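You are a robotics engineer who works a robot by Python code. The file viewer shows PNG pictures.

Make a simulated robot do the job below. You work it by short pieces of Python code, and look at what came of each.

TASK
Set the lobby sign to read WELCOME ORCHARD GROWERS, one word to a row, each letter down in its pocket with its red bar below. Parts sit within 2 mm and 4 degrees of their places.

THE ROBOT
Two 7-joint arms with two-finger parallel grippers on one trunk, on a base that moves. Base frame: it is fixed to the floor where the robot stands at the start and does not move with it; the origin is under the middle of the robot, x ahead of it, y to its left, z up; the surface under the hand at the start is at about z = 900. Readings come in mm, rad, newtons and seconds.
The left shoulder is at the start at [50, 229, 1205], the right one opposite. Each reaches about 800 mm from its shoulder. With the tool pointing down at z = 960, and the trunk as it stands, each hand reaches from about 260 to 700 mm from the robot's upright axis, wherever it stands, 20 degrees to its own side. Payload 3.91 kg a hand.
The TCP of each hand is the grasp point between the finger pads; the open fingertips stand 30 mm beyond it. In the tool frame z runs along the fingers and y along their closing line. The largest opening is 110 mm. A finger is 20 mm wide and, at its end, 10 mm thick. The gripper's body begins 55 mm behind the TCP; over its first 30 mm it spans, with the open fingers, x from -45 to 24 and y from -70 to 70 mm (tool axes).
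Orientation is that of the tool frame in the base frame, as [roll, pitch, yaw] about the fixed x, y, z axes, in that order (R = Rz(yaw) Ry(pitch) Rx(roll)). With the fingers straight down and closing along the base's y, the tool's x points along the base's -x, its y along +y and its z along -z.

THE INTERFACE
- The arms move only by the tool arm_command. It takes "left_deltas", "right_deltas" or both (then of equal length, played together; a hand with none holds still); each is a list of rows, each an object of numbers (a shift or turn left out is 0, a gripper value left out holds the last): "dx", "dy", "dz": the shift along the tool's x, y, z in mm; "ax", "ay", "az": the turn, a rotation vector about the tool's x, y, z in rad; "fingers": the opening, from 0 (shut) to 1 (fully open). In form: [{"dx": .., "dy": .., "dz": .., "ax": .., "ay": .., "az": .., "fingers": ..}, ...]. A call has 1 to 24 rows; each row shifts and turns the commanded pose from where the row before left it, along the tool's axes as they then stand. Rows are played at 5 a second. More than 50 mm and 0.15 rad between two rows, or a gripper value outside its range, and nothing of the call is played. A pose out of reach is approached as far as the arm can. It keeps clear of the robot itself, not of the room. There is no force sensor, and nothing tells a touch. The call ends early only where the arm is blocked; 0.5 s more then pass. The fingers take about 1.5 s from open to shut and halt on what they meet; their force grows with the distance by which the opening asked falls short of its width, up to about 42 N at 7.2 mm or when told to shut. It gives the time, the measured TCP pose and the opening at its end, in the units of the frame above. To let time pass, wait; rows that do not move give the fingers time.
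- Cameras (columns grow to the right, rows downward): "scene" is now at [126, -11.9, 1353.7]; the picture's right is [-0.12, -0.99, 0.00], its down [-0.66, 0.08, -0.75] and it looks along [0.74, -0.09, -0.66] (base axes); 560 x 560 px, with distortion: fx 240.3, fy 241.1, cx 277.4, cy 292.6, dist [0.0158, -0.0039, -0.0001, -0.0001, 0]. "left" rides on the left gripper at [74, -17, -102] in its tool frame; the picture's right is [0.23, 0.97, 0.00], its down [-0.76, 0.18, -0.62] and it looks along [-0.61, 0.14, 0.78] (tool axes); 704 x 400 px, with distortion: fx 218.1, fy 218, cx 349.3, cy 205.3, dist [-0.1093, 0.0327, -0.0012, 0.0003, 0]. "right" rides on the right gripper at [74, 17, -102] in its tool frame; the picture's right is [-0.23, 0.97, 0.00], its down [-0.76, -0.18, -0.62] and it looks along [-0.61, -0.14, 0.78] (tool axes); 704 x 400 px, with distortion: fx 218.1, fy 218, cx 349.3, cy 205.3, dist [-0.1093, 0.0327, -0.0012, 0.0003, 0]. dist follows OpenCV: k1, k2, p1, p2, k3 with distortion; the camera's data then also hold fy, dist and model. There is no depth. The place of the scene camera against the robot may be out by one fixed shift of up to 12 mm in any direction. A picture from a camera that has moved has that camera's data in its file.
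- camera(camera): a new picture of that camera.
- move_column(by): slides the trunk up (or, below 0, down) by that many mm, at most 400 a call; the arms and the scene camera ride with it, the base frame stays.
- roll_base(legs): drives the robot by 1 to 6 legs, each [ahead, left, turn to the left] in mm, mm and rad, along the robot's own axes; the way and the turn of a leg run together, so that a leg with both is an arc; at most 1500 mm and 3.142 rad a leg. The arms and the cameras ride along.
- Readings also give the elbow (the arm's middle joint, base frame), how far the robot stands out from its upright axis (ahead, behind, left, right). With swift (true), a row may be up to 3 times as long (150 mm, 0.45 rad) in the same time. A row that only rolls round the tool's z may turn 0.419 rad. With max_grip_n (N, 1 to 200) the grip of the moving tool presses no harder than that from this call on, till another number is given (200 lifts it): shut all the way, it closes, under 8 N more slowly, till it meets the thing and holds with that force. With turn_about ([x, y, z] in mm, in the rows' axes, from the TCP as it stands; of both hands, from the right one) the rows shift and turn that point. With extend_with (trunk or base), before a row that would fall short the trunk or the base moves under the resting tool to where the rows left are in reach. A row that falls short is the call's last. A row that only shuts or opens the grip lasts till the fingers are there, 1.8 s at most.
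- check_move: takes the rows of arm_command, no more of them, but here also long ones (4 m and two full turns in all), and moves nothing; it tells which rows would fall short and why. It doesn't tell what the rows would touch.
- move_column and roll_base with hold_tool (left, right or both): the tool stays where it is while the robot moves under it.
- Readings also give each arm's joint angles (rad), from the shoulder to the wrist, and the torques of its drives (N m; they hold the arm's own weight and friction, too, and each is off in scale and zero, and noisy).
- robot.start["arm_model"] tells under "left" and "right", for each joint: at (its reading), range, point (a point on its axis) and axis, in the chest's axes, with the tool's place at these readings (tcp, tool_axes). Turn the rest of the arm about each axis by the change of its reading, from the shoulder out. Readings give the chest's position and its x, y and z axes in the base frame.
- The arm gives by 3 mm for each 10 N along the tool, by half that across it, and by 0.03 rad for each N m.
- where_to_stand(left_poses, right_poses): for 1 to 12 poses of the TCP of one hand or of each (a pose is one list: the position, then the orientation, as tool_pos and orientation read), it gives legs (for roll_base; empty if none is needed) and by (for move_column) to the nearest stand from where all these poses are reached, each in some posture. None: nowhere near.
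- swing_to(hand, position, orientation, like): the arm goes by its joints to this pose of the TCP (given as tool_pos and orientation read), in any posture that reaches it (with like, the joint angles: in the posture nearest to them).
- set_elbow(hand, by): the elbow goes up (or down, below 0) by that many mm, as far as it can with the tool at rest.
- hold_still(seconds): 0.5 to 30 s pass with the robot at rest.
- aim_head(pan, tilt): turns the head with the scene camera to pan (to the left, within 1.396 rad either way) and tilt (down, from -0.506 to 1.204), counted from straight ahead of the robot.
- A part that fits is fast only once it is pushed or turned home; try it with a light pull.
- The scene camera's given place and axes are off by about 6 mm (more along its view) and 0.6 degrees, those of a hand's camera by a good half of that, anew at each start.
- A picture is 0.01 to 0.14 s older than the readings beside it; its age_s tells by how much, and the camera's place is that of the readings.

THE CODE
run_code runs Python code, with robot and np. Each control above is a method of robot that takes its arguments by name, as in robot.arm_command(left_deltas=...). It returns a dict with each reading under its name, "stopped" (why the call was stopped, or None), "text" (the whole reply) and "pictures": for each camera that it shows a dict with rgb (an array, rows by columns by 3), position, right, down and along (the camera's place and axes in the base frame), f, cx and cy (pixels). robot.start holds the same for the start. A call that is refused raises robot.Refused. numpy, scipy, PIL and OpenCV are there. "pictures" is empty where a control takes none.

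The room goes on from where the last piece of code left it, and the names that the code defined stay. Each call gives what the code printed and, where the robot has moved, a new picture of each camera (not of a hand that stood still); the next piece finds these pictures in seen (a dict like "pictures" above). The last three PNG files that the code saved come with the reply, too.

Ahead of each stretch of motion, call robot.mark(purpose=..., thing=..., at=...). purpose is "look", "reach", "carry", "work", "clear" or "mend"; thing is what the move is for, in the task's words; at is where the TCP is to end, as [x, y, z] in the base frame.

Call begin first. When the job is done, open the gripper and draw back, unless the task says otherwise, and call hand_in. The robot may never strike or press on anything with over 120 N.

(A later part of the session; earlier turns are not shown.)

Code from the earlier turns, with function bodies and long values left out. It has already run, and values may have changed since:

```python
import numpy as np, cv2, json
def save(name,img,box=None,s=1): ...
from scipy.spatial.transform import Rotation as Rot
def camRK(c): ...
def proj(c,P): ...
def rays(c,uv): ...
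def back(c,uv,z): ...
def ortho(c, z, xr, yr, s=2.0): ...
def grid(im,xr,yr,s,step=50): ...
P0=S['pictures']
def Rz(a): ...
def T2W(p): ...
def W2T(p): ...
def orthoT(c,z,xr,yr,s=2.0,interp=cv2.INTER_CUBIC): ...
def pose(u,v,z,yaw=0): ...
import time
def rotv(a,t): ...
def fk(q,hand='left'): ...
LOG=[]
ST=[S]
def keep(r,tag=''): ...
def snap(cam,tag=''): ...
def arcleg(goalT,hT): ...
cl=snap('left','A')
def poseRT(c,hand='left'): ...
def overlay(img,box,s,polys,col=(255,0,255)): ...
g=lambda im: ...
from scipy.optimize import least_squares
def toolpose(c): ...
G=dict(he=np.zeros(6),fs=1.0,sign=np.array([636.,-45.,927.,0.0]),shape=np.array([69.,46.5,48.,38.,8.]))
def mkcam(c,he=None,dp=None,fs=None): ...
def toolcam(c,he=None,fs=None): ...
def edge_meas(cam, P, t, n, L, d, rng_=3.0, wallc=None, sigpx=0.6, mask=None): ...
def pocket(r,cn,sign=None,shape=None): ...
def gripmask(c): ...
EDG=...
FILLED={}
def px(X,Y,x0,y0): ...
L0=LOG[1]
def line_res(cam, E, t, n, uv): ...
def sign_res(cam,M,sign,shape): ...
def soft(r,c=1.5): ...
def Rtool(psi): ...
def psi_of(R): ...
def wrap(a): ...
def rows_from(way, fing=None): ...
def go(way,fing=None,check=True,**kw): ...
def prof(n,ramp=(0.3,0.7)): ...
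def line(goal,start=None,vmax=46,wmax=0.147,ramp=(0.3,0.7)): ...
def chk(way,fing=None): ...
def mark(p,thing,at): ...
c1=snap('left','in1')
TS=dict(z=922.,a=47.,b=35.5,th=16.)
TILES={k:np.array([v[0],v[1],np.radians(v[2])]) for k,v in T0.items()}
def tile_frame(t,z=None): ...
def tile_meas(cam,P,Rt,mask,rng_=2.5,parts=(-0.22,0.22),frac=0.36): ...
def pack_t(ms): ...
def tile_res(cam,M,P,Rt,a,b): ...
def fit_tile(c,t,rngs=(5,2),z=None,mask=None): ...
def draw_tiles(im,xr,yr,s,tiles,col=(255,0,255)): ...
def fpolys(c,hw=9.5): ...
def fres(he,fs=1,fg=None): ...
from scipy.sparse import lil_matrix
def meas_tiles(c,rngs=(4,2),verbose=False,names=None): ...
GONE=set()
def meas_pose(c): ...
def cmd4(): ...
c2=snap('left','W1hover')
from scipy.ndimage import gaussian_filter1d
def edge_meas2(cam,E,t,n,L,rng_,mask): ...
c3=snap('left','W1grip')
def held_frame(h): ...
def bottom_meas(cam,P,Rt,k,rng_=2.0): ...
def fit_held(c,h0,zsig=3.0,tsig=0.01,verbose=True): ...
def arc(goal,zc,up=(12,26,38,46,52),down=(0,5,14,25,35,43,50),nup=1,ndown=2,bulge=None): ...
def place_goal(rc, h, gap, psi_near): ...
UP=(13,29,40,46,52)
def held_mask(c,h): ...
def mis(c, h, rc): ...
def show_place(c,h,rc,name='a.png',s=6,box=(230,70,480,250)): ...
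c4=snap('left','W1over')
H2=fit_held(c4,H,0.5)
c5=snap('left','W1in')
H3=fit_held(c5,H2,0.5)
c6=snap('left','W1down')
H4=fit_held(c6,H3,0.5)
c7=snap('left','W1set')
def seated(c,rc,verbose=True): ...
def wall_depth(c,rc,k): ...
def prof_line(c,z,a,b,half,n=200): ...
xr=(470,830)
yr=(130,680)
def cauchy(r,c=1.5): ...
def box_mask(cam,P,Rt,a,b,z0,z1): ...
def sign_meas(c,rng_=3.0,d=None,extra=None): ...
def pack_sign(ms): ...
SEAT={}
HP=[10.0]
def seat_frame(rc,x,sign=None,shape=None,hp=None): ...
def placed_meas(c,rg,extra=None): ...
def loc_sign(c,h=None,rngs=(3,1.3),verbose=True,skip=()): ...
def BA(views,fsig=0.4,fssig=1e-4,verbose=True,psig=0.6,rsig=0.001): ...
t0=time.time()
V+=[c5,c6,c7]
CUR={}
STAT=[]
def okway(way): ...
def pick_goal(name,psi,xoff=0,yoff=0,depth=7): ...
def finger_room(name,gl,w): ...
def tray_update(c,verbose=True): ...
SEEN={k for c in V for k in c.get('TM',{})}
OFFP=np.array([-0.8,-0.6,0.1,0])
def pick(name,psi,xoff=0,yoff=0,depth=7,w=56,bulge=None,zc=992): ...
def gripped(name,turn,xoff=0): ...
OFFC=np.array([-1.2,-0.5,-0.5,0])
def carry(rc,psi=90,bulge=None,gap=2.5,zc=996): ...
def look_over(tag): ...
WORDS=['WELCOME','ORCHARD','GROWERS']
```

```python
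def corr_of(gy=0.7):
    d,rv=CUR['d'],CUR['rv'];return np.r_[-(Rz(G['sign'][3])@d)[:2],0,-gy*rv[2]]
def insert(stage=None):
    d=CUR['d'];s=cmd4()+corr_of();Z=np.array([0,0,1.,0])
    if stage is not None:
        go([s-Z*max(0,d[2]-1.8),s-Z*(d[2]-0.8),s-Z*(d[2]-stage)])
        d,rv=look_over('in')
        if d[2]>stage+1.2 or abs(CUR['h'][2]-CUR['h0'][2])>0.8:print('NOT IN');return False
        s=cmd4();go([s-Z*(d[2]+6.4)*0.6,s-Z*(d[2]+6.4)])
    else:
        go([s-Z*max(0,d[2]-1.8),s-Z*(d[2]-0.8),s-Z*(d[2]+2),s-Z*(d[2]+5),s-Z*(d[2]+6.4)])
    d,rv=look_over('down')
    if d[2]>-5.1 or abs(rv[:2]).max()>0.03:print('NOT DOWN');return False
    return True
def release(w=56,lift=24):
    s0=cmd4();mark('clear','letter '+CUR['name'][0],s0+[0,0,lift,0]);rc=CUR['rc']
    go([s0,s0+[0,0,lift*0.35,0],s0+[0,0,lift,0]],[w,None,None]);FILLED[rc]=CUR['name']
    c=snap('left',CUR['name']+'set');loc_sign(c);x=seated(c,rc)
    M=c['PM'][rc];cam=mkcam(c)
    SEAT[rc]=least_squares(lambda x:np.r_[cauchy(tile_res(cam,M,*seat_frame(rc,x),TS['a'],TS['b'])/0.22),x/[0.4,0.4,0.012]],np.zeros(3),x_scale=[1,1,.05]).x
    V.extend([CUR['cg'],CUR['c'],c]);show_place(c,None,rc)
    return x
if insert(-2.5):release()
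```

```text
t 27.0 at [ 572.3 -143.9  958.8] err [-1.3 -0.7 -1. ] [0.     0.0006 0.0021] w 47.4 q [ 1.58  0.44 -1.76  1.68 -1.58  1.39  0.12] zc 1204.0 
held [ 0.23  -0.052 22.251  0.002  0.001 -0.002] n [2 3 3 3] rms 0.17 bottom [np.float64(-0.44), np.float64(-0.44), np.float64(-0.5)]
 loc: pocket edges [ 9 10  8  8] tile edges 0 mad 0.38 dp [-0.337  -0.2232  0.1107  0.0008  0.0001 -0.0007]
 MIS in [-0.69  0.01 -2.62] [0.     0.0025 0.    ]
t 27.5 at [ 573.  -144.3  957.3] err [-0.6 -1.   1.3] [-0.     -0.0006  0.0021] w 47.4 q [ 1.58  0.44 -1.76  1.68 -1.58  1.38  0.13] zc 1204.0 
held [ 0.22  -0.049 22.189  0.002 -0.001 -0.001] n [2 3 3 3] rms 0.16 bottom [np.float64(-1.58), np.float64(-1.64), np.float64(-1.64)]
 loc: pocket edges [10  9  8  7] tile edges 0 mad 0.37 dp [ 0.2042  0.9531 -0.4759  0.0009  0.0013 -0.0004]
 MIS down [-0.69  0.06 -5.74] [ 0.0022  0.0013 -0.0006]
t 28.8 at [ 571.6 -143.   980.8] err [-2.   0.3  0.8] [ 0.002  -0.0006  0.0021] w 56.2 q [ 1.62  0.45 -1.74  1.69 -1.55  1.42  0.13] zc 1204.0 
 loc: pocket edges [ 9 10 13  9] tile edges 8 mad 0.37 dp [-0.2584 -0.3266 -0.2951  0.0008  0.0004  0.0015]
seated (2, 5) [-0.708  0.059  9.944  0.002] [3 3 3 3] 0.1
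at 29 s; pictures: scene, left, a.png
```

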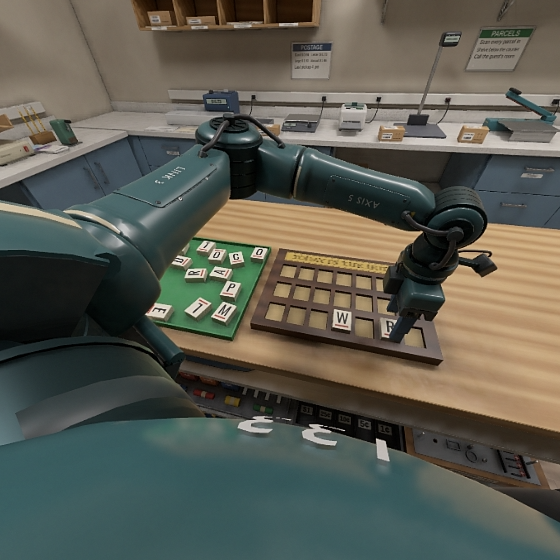

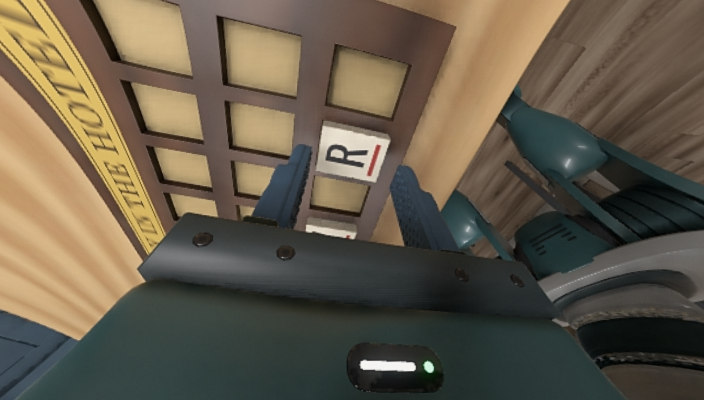

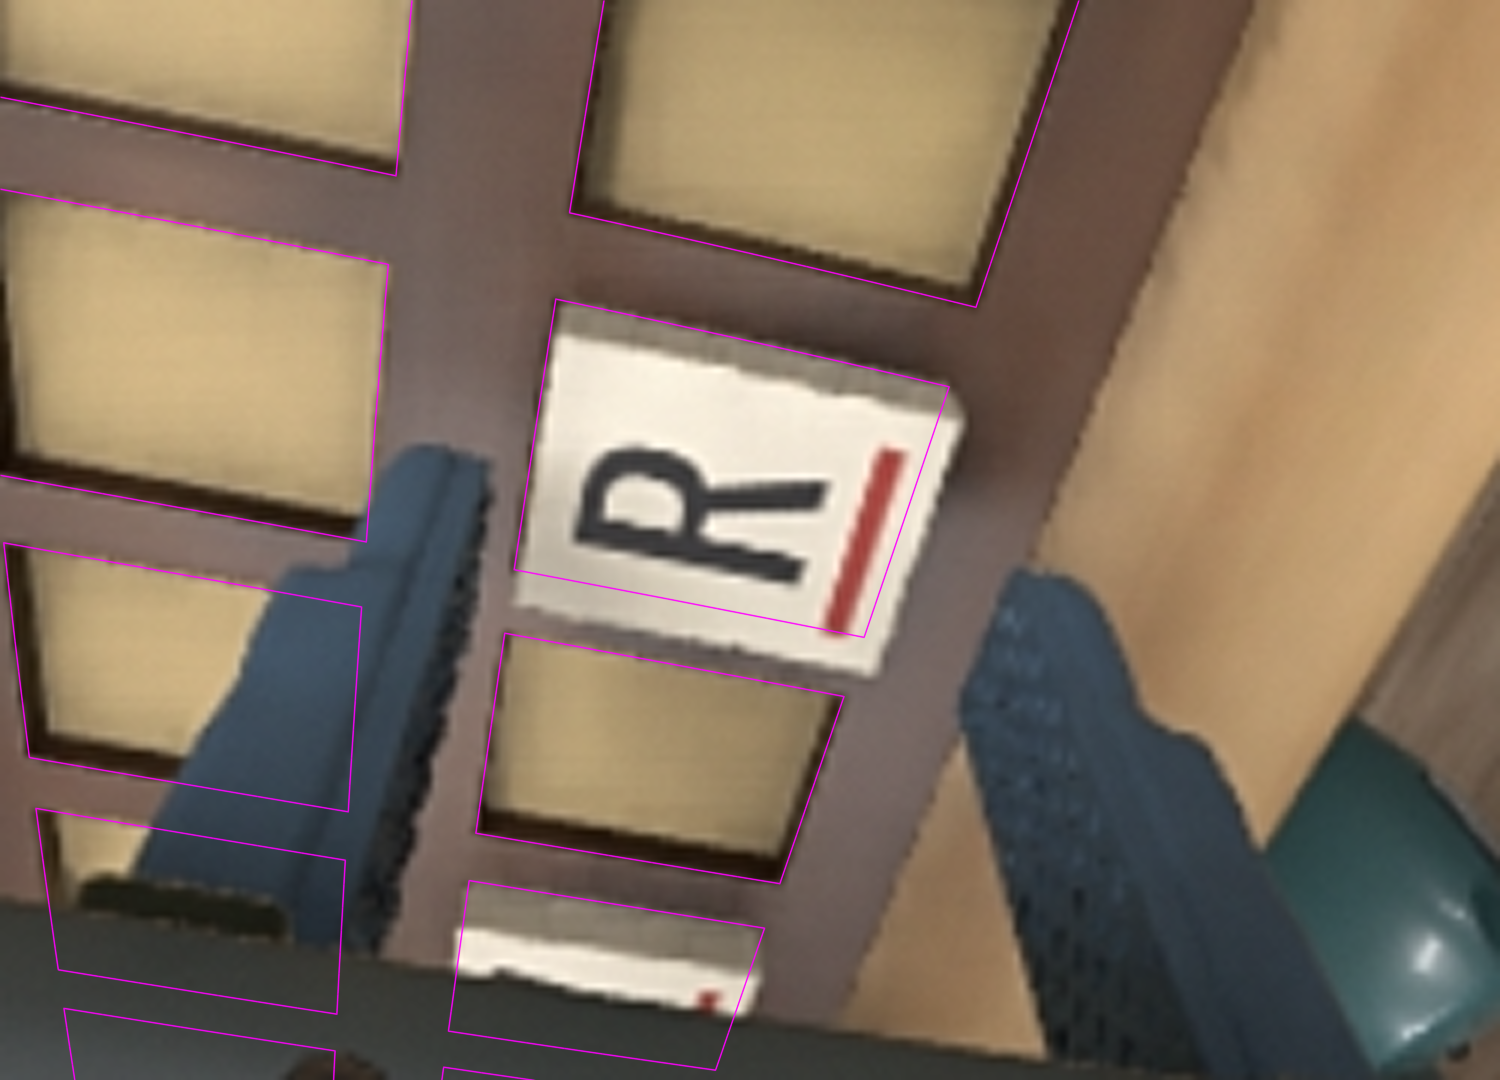

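```python
def errs(n=0):
    for nm,tag,d,rv,cm in STAT[n:]:
        c=[c for c in LOG if c['tag']==nm+tag][-1];cam=mkcam(c);p=W2T(cam['p']);er=W2T(Rot.from_matrix(cam['R']@Rtool(cm[3]).T).as_rotvec())
        print(nm,tag,'true-cmd',(p-cm[:3]).round(2),er.round(4),'mis',d.round(2),'age',c['age_s'])
errs()
pick('C1',180)
xr=(470,830);yr=(130,680)
save('b.png',draw_tiles(grid(orthoT(mkcam(CUR['cg']),TS['z'],xr,yr,2.),xr,yr,2.),xr,yr,2.,{k:t for k,t in TILES.items() if k not in GONE}))
carry((1,2))
```

```text
R1 over true-cmd [-0.19 -0.86 -0.45] [0.0008 0.0016 0.0011] mis [ 1.09 -0.18  2.39] age 0.042
R1 in true-cmd [-0.89 -0.84 -0.52] [0.001  0.0008 0.0009] mis [-0.69  0.01 -2.62] age 0.024
R1 down true-cmd [-0.92 -0.84  0.08] [0.001  0.0005 0.0009] mis [-0.69  0.06 -5.74] age 0.04
pick C1 [592.26 470.51 946.68   3.15] [(16.2, 'N'), (21.5, 'N')]
t 33.6 at [591.2 470.9 948.3] err [-1.9 -0.2  1.7] [-0.0017  0.006  -0.0006] w 47.4 q [ 1.73  2.08 -1.86  1.71 -1.67  1.44  0.14] zc 1206.3 
 tray: R2(0.1,-0.3,0.1) G(-0.1,0.1,0.1)
held [ 0.786  0.075 23.177  0.009  0.003 -0.002] n [3 1 2 3] rms 0.18 bottom [np.float64(-0.44), np.float64(-0.26), np.float64(-0.08)]
t 37.5 at [643.5  -2.6 965.6] err [-1.4  0.  -0.2] [-0.001   0.0026  0.0014] w 47.3 q [ 1.6   0.89 -1.77  1.82 -1.6   1.4  -0.18] zc 1206.7 
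held [ 0.635 -0.026 23.475  0.003  0.     0.   ] n [2 3 3 3] rms 0.09 bottom [np.float64(-0.02), np.float64(0.04), np.float64(0.1)]
 loc: pocket edges [ 5 11 12  6] tile edges 8 mad 0.57 dp [-0.8702  0.2337 -0.5564  0.0003 -0.0012 -0.0002]
 MIS over [-0.22  1.04  1.8 ] [-0.0007  0.0014 -0.0056]
at 37 s; pictures: scene, left, b.png, a.png
```

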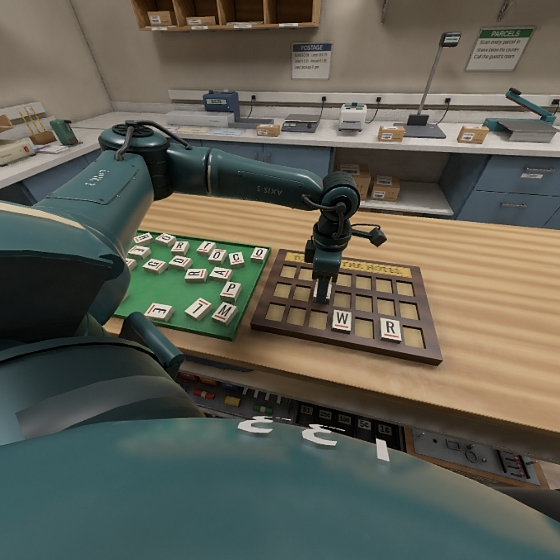

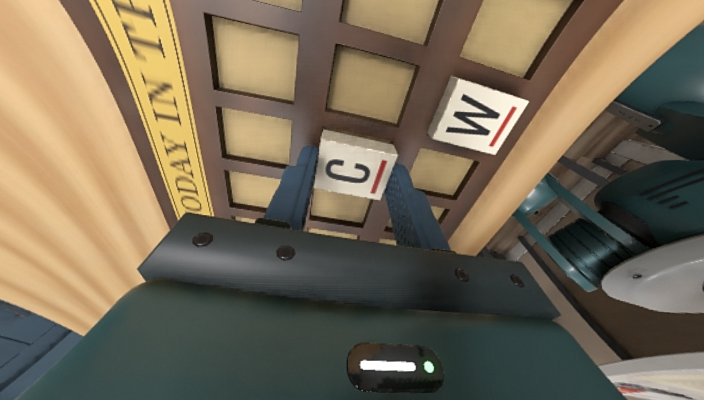

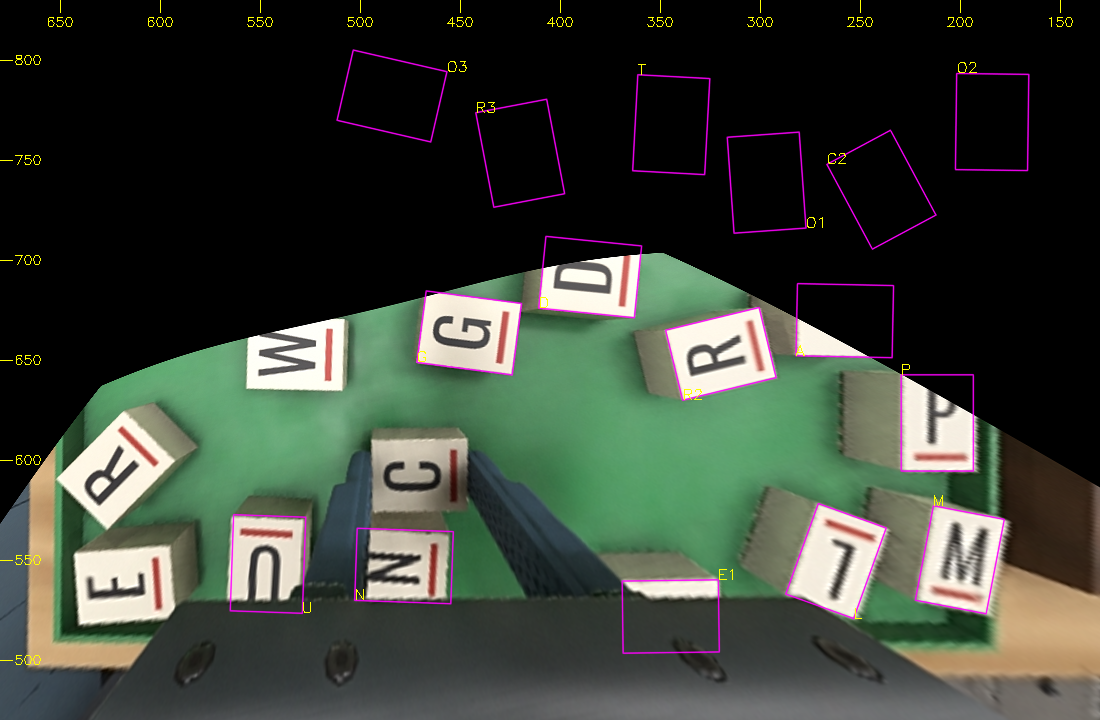

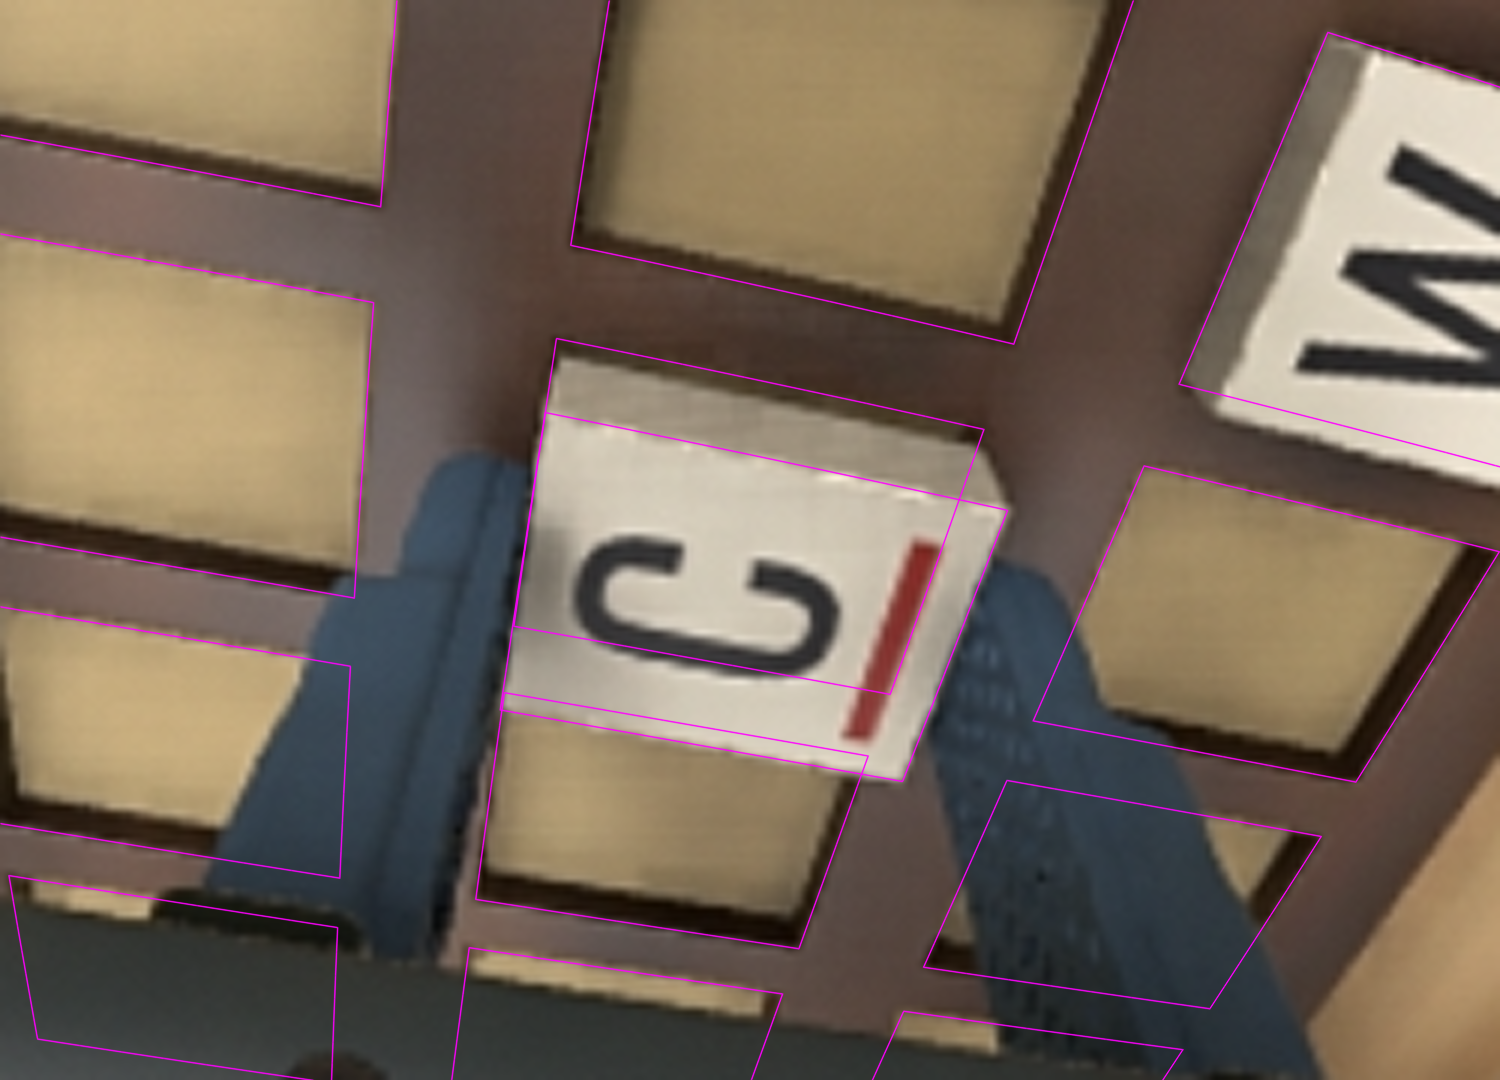

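```python
def corr_of(gy=0.6,gp=0.85):
    d,rv=CUR['d'],CUR['rv'];return np.r_[-gp*(Rz(G['sign'][3])@d)[:2],0,-gy*rv[2]]
cC=CUR['cg']
for k,v in {'W2':(653,531,89),'R4':(596,620,130),'E2':(537,619,95)}.items():
    TILES[k]=np.array([v[0],v[1],np.radians(v[2])]);o=fit_tile(cC,TILES[k],(5,2.5));print(k,None if o is None else (o[0].round(2),len(o[2]),o[2].std()))
    if o is not None and o[2].std()<0.5:TILES[k]=o[0]
if insert(-2.5):release()
errs()
```

```text
W2 None
R4 (array([594.96, 622.18,   2.36]), 8, np.float64(0.16954928309742667))
E2 (array([537.48, 617.79,   1.65]), 5, np.float64(0.05918293291206244))
t 38.4 at [643.3  -2.4 962.6] err [-1.7  1.1  1.1] [-0.001   0.0026  0.0001] w 47.3 q [ 1.59  0.88 -1.77  1.81 -1.6   1.39 -0.18] zc 1206.7 
held [ 0.59   0.032 23.58   0.002  0.     0.   ] n [3 3 3 3] rms 0.14 bottom [np.float64(-0.08), np.float64(-0.14), np.float64(-0.2)]
 loc: pocket edges [ 7 12 10  6] tile edges 6 mad 0.7 dp [-0.319  -0.2243 -1.2835  0.0007 -0.0014  0.0004]
 MIS in [ 0.07  0.25 -2.46] [-0.0009  0.0008 -0.0053]
t 39.0 at [644.1  -2.2 959.2] err [-0.9  1.3  1.6] [0.001  0.0026 0.0001] w 47.3 q [ 1.58  0.88 -1.77  1.81 -1.61  1.38 -0.18] zc 1206.8 
held [ 0.658 -0.032 23.328  0.003 -0.002  0.001] n [2 3 3 3] rms 0.09 bottom [np.float64(-1.4), np.float64(-1.52), np.float64(-1.58)]
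 loc: pocket edges [ 7 12 10  6] tile edges 8 mad 0.72 dp [-1.2727 -0.2431 -1.4485  0.0009 -0.0012 -0.0003]
 MIS down [ 0.24  0.2  -5.81] [ 0.0032  0.0005 -0.0045]
t 40.3 at [644.4  -4.5 981.8] err [-0.6 -1.   0.2] [0.     0.0016 0.0011] w 55.9 q [ 1.65  0.88 -1.78  1.82 -1.56  1.42 -0.18] zc 1205.6 
 loc: pocket edges [ 7 11 13  7] tile edges 16 mad 0.69 dp [-0.2262  0.365  -0.891   0.0012 -0.0003 -0.0015]
seated (1, 2) [ 0.369  0.16  10.007  0.   ] [3 3 3 3] 0.1
R1 over true-cmd [-0.19 -0.86 -0.45] [0.0008 0.0016 0.0011] mis [ 1.09 -0.18  2.39] age 0.042
R1 in true-cmd [-0.89 -0.84 -0.52] [0.001  0.0008 0.0009] mis [-0.69  0.01 -2.62] age 0.024
R1 down true-cmd [-0.92 -0.84  0.08] [0.001  0.0005 0.0009] mis [-0.69  0.06 -5.74] age 0.04
C1 over true-cmd [-1.46  0.42 -0.9 ] [-0.0006  0.0015  0.0012] mis [-0.22  1.04  1.8 ] age 0.04
C1 in true-cmd [-1.32  0.47 -0.76] [-0.0008  0.0011 -0.0013] mis [ 0.07  0.25 -2.46] age 0.038
C1 down true-cmd [-1.2   0.39 -0.42] [ 0.0011  0.0018 -0.0012] mis [ 0.24  0.2  -5.81] age 0.02
at 40 s; pictures: scene, left, a.png
```

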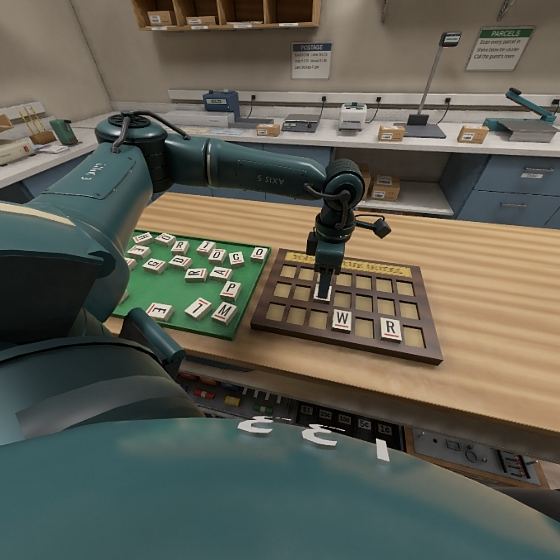

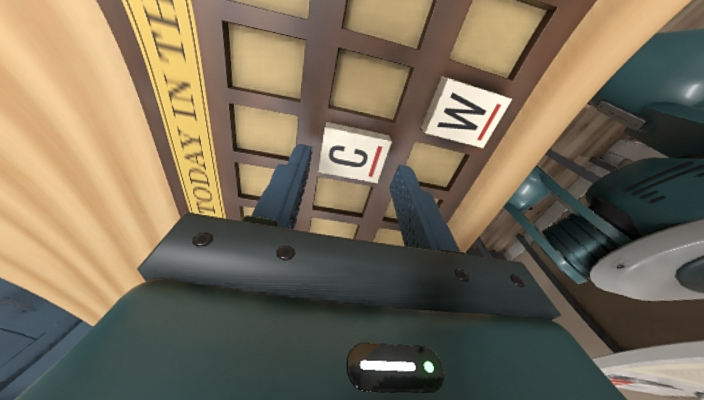

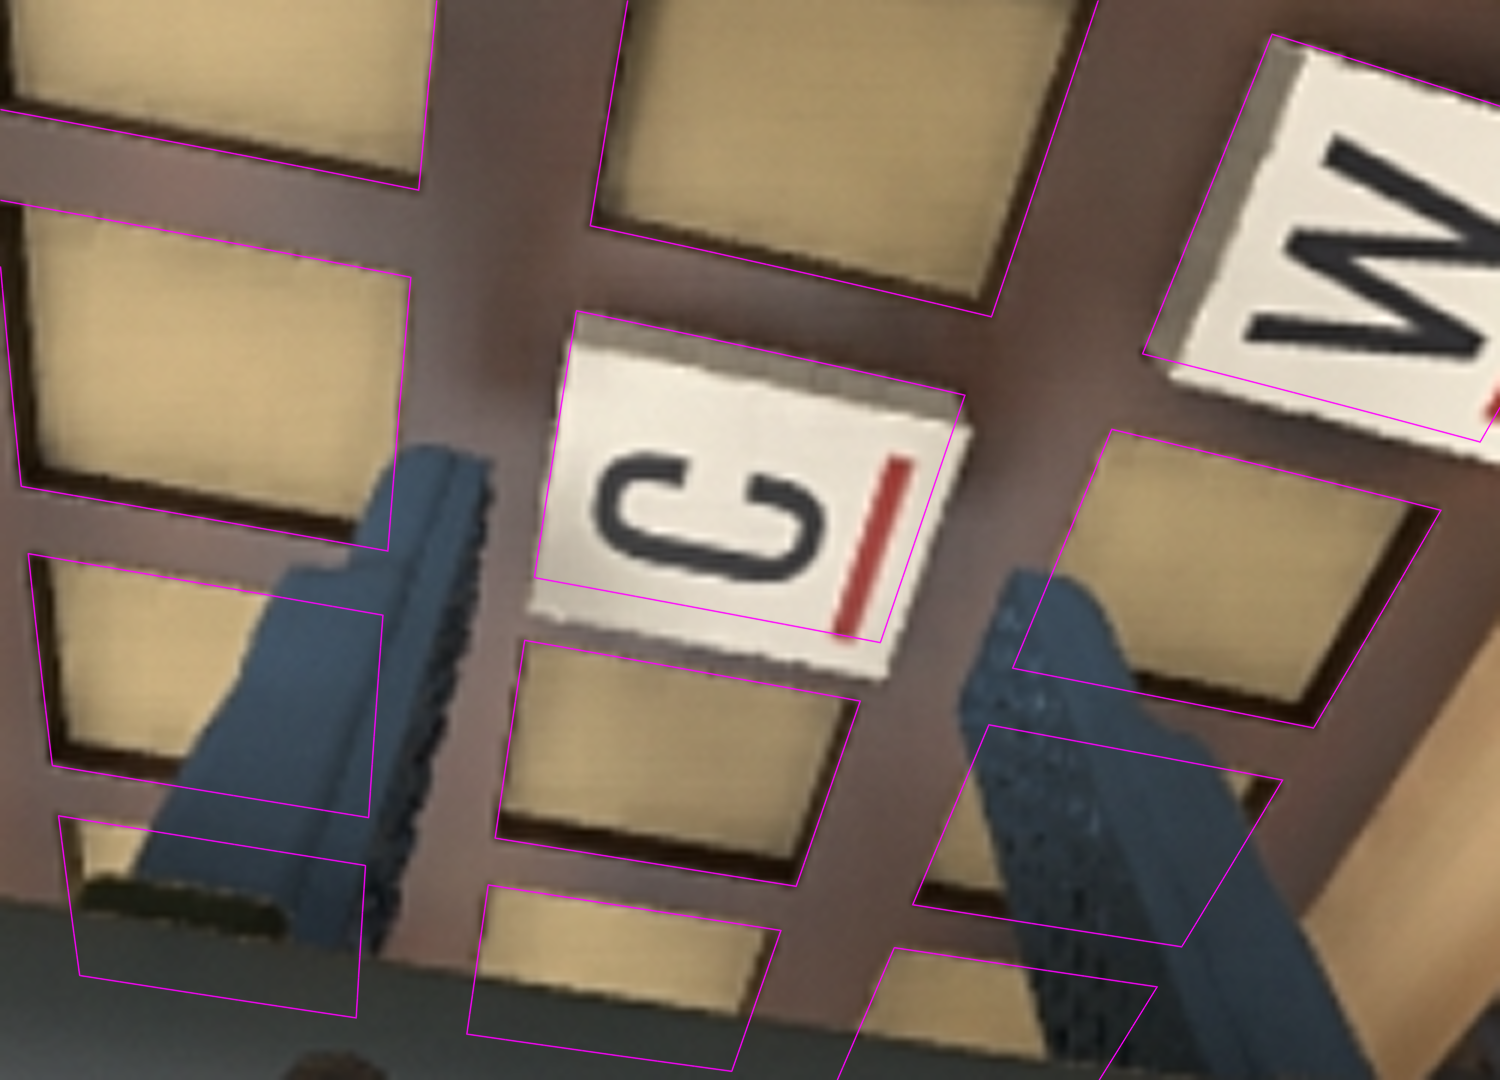

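```python
BA(V)
cs2=snap('scene','s2')
xr=(620,880);yr=(420,700)
cs1=dict(P0['scene'])
save('a.png',np.hstack([grid(orthoT(c,z,xr,yr,2.7,cv2.INTER_LANCZOS4),xr,yr,2.7) for c,z in((cs2,935),(cs1,935))]))
```

```text
he [-4.7678 -2.3698  1.2008 -0.0089 -0.0002  0.0063  1.    ] 
 sd [0.2594 0.1439 0.6227 0.0004 0.0005 0.0008 0.0001] 
sign [643.2933 -50.7808 923.7577  -0.0091  68.883   47.0553  48.9715  36.9238] 
 sd [0.22  0.282 0.638 0.001 0.071 0.045 0.058 0.045] 
fg,tile,hp [  9.5    1.46  29.99 924.02  48.03  36.02  10.92] [0.12 0.19 0.4  0.63 0.06 0.05 0.17] mad 0.39
at 40 s; pictures: a.png
```

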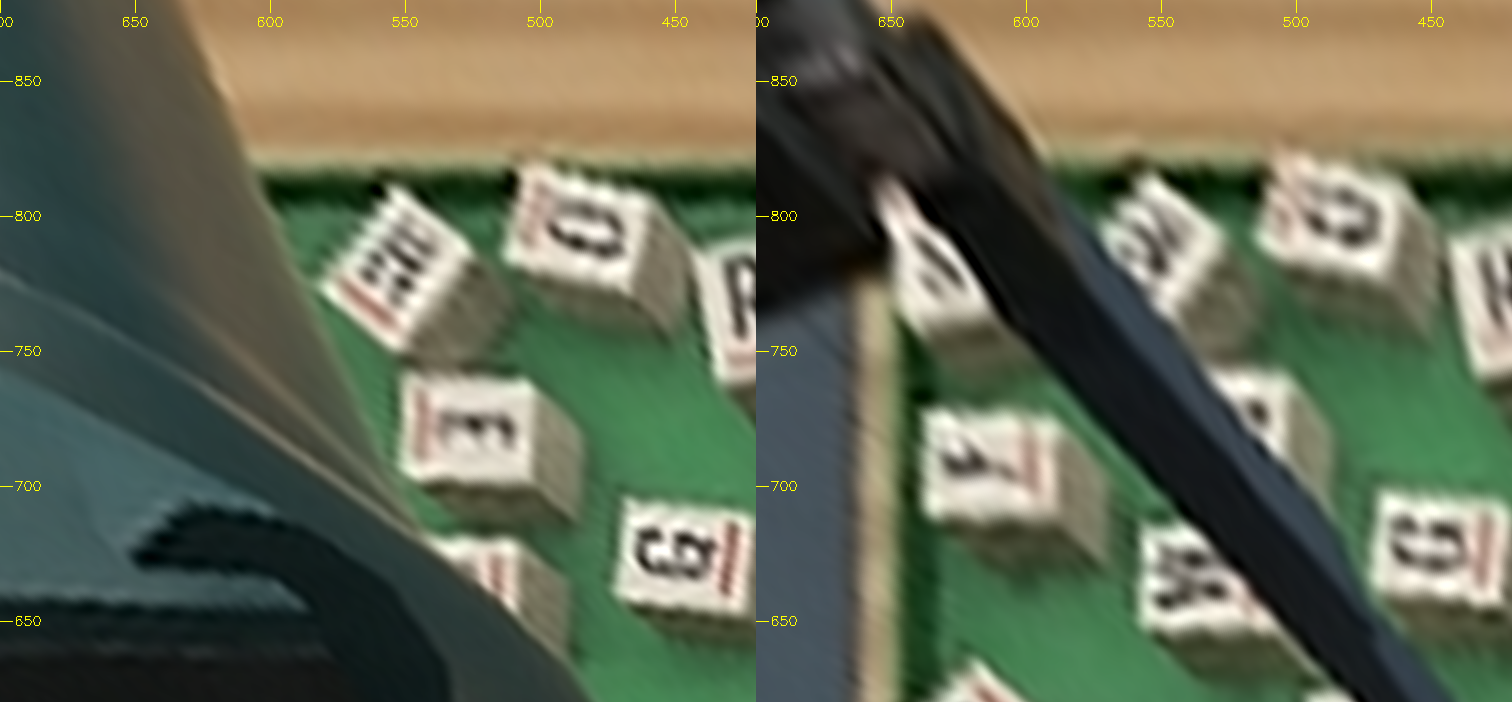

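```python
def side_prof(c,P,Rt,k,size,zr=(4,-22),half=8,show=True):
    cam=mkcam(c);o,t,i,j=EDG[k];E=P+Rt@o*size/2;t_=Rt@t
    zz=np.arange(zr[0],zr[1],-0.1);uv=proj(cam,E+zz[:,None,None]*np.array([0,0,1.])+np.linspace(-half,half,17)[None,:,None]*t_).astype(np.float32)
    I=cv2.remap(c['rgb'].astype(np.float32),uv[...,0],uv[...,1],cv2.INTER_CUBIC).mean(1);gg=np.linalg.norm(gaussian_filter1d(I,3,order=1,axis=0),axis=1)
    print(c['tag'],k,'top',zz[gg[:70].argmax()].round(1),'bottom',zz[90+gg[90:].argmax()].round(1),'px/mm',(np.linalg.norm(uv[0,8]-uv[-1,8])/(zr[0]-zr[1])).round(2),I[::10,0].round())
side_prof(cC,*tile_frame(TILES['R2']),0,48);side_prof(cC,*tile_frame(TILES['P']),2,36);side_prof(cC,*tile_frame(TILES['R4']),1,48)
side_prof(c3,*tile_frame(TILES['R3']),1,48);side_prof(c3,*tile_frame(TILES['D']),2,36);side_prof(c2,*tile_frame(TILES['R3']),1,48)
for tag in('C1over','C1in','C1down','C1set'):
    c=[c for c in LOG if c['tag']==tag][-1];side_prof(c,*seat_frame((2,3),SEAT[(2,3)]),0,48,zr=(4,-16))
c=[c for c in LOG if c['tag']=='C1down'][-1];save('a.png',c['rgb'],(400,50,560,190),8)
print(SEAT)
```

```text
C1grip 0 top -0.0 bottom -15.5 px/mm 1.28 [254. 254. 255. 249. 195. 134. 128. 128. 127. 124. 122. 120. 118. 115. 114. 111. 109. 107. 106.  97.  62.  54.  55.  58.  61.  63.]
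C1grip 2 top 0.2 bottom -15.4 px/mm 1.67 [247. 246. 248. 244. 184. 137. 129. 129. 128. 126. 125. 124. 123. 121. 119. 117. 114. 110. 110.  98.  54.  59.  60.  59.  63.  68.]
C1grip 1 top 0.3 bottom -15.5 px/mm 1.44 [254. 254. 255. 246. 184. 146. 146. 146. 145. 144. 143. 141. 139. 136. 133. 129. 126. 124. 122. 107.  71.  56.  57.  60.  66.  72.]
W1grip 1 top -0.0 bottom -17.7 px/mm 1.3 [258. 255. 255. 257. 197. 120. 118. 116. 112. 108. 104. 101.  98.  94.  92.  87.  84.  82.  81.  78.  75. 100. 148. 181. 192. 201.]
W1grip 2 top -0.2 bottom -15.5 px/mm 1.07 [255. 255. 255. 257. 205. 118.  98. 100.  99.  96.  93.  90.  88.  86.  84.  81.  78.  75.  73.  67.  58.  52.  51.  54.  56.  59.]
W1hover 1 top -0.0 bottom -20.7 px/mm 0.99 [255. 255. 256. 251. 187. 117. 110. 110. 107. 104. 100.  95.  92.  88.  84.  80.  78.  76.  75.  69.  58.  51.  49.  57.  86. 131.]
C1over 0 top -0.0 bottom -11.0 px/mm 0.72 [217. 219. 217. 202. 165. 128. 112. 109. 109. 108. 107. 105. 105. 104.  99.  86.  73.  68.  69.  72.]
C1in 0 top -0.0 bottom -11.0 px/mm 0.75 [233. 235. 233. 210. 169. 130. 115. 115. 115. 113. 112. 110. 109. 108. 103.  89.  75.  72.  75.  77.]
C1down 0 top -0.0 bottom -11.0 px/mm 0.79 [211. 212. 211. 197. 158. 118. 103. 102. 102. 101.  99.  97.  96.  96.  92.  80.  68.  64.  66.  69.]
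C1set 0 top -0.0 bottom -11.2 px/mm 0.6 [228. 229. 224. 205. 171. 138. 120. 116. 117. 117. 117. 117. 117. 116. 110.  97.  83.  75.  75.  77.]
{(2, 3): array([ 0.33856632, -0.43697453,  0.00250858]), (2, 5): array([-0.48680414, -0.30594289, -0.00218558]), (1, 2): array([ 0.37098893, -0.26187649, -0.00098671])}
at 40 s; pictures: a.png
```

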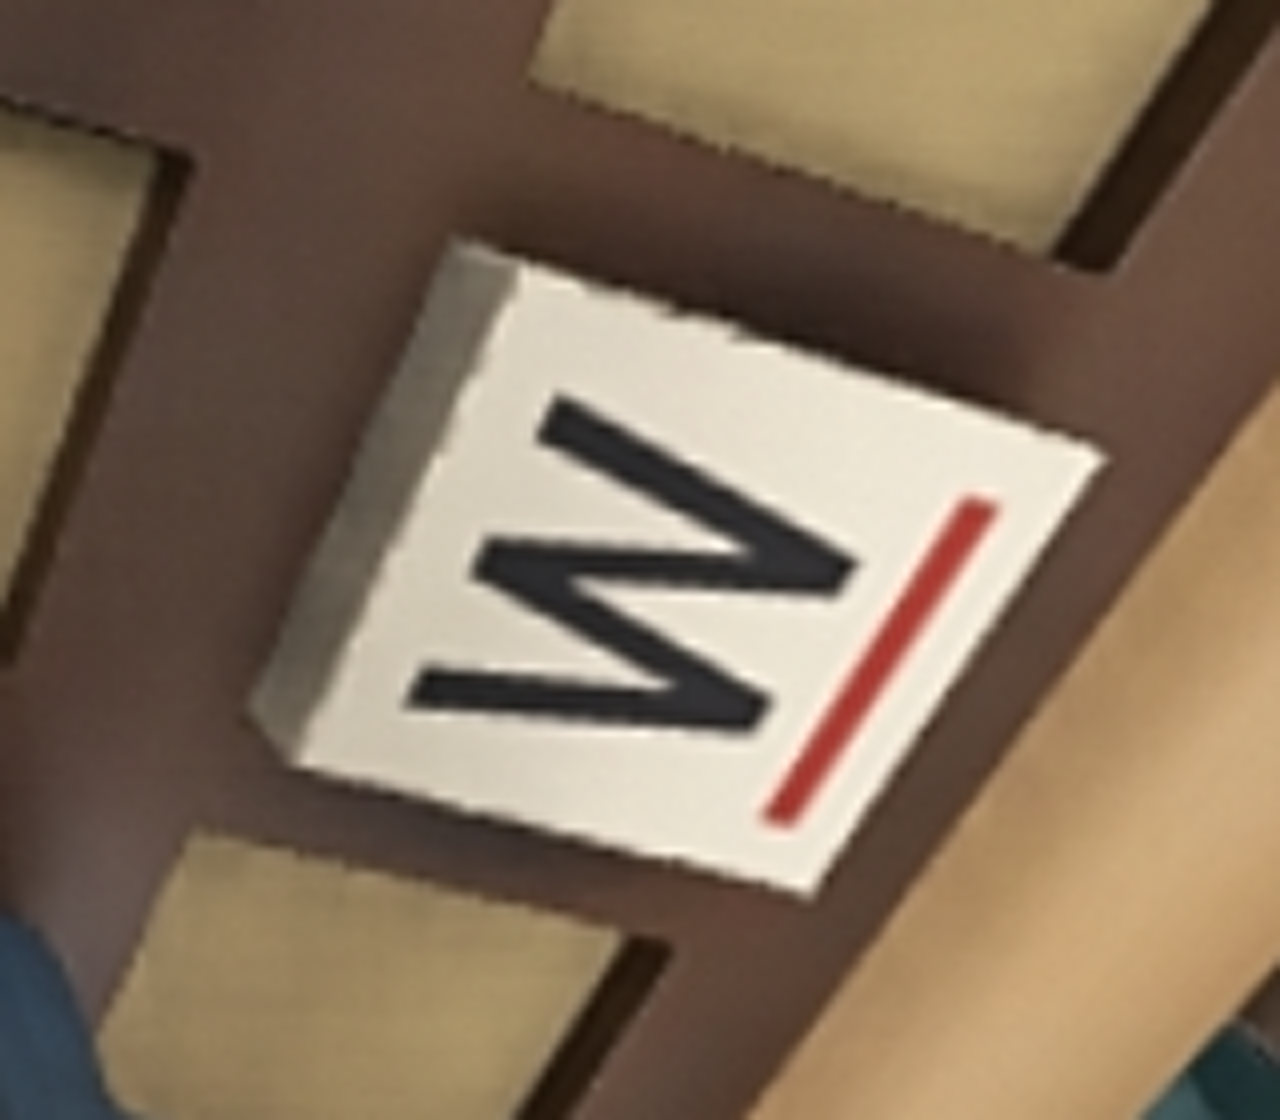

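```python
cv=[c for c in LOG if c['tag']=='C1over'][-1];cw=[c for c in LOG if c['tag']=='W1over'][-1]
save('a.png',g(cv['rgb']),(300,0,460,130),9)
save('b.png',g(cw['rgb']),(40,0,230,150),8)
def lat_prof(c,rc,k):
    cam=mkcam(c);P,Rs=pocket(*rc);o,t,i,j=EDG[k];n=-(Rs@o);E=P-n*G['shape'][i]/2;t_=Rs@t
    s=np.arange(-3,14,0.05);uv=proj(cam,E+s[:,None,None]*n+np.linspace(-9,9,25)[None,:,None]*t_).astype(np.float32)
    if uv.min()<1:return
    I=cv2.remap(c['rgb'].astype(np.float32),uv[...,0],uv[...,1],cv2.INTER_CUBIC).mean((1,2));gg=gaussian_filter1d(I,3,order=1)
    pc=cam['position'];sl=((pc-E)@n)/(pc[2]-E[2]);a=gg[:100].argmin();b=gg.argmax()
    print(c['tag'],rc,k,'slope %.2f'%sl,'fall %.2f (%.1f) rise %.2f'%(s[a],gg[a]*20,s[b]),'width %.2f'%(s[b]-s[a]),'pred7 %.2f'%(sl*7/(1+7/(pc[2]-E[2]))))
for k in range(4):
    for rc in[(1,3),(1,4),(0,3),(0,2),(2,2),(1,1)]:lat_prof(cv,rc,k)
for k in (0,2):
    for rc in[(0,4),(0,3),(0,2),(1,4),(1,3)]:lat_prof(cw,rc,k)
```

```text
C1over (1, 3) 0 slope 0.04 fall -0.00 (-42.6) rise 1.15 width 1.15 pred7 0.28
C1over (0, 3) 0 slope 0.53 fall 0.25 (-83.0) rise 4.15 width 3.90 pred7 3.53
C1over (0, 2) 0 slope 0.53 fall 0.35 (-65.0) rise 4.00 width 3.65 pred7 3.53
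C1over (2, 2) 0 slope -0.44 fall -1.30 (-3.3) rise 0.10 width 1.40 pred7 -2.97
C1over (1, 1) 0 slope 0.04 fall -0.35 (-38.9) rise -1.45 width -1.10 pred7 0.28
C1over (1, 3) 1 slope 0.30 fall -0.30 (-29.6) rise 2.15 width 2.45 pred7 2.03
C1over (0, 3) 1 slope -0.18 fall -1.40 (-8.3) rise -0.30 width 1.10 pred7 -1.22
C1over (0, 2) 1 slope -0.18 fall -1.20 (-15.6) rise -0.15 width 1.05 pred7 -1.22
C1over (2, 2) 1 slope 0.79 fall -0.00 (-40.2) rise 5.10 width 5.10 pred7 5.27
C1over (1, 1) 1 slope 0.30 fall -0.20 (-31.2) rise 2.20 width 2.40 pred7 2.03
C1over (1, 3) 2 slope 0.28 fall -0.20 (-13.3) rise 2.15 width 2.35 pred7 1.86
C1over (0, 3) 2 slope 0.28 fall -0.20 (-78.3) rise 2.15 width 2.35 pred7 1.86
C1over (0, 2) 2 slope 0.61 fall 0.15 (-59.7) rise 4.20 width 4.05 pred7 4.07
C1over (2, 2) 2 slope 0.61 fall -0.05 (-25.2) rise 4.30 width 4.35 pred7 4.07
C1over (1, 1) 2 slope 0.94 fall 0.15 (-33.3) rise 6.40 width 6.25 pred7 6.29
C1over (1, 3) 3 slope -0.02 fall -0.20 (-61.3) rise 0.60 width 0.80 pred7 -0.12
C1over (0, 3) 3 slope -0.02 fall -0.15 (-99.3) rise 0.55 width 0.70 pred7 -0.12
C1over (0, 2) 3 slope -0.35 fall -1.55 (-6.6) rise -0.05 width 1.50 pred7 -2.33
C1over (2, 2) 3 slope -0.35 fall 1.25 (-3.1) rise -0.25 width -1.50 pred7 -2.33
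C1over (1, 1) 3 slope -0.68 fall 1.95 (-27.5) rise 4.80 width 2.85 pred7 -4.55
W1over (0, 3) 0 slope 1.02 fall -0.05 (-72.9) rise 6.65 width 6.70 pred7 6.79
W1over (0, 2) 0 slope 1.02 fall -0.20 (-56.6) rise 6.65 width 6.85 pred7 6.79
W1over (1, 4) 0 slope 0.53 fall -0.20 (-94.0) rise 3.80 width 4.00 pred7 3.55
W1over (1, 3) 0 slope 0.53 fall -0.25 (-62.7) rise 3.50 width 3.75 pred7 3.55
W1over (0, 4) 2 slope 0.29 fall -0.40 (-54.4) rise 1.95 width 2.35 pred7 1.92
W1over (0, 3) 2 slope 0.62 fall -0.35 (-55.7) rise 4.00 width 4.35 pred7 4.14
W1over (0, 2) 2 slope 0.95 fall -0.10 (-37.2) rise 6.05 width 6.15 pred7 6.36
W1over (1, 4) 2 slope 0.29 fall -0.25 (-74.6) rise 2.00 width 2.25 pred7 1.92
W1over (1, 3) 2 slope 0.62 fall -0.15 (-58.0) rise 4.05 width 4.20 pred7 4.14
at 40 s; pictures: a.png, b.png
```

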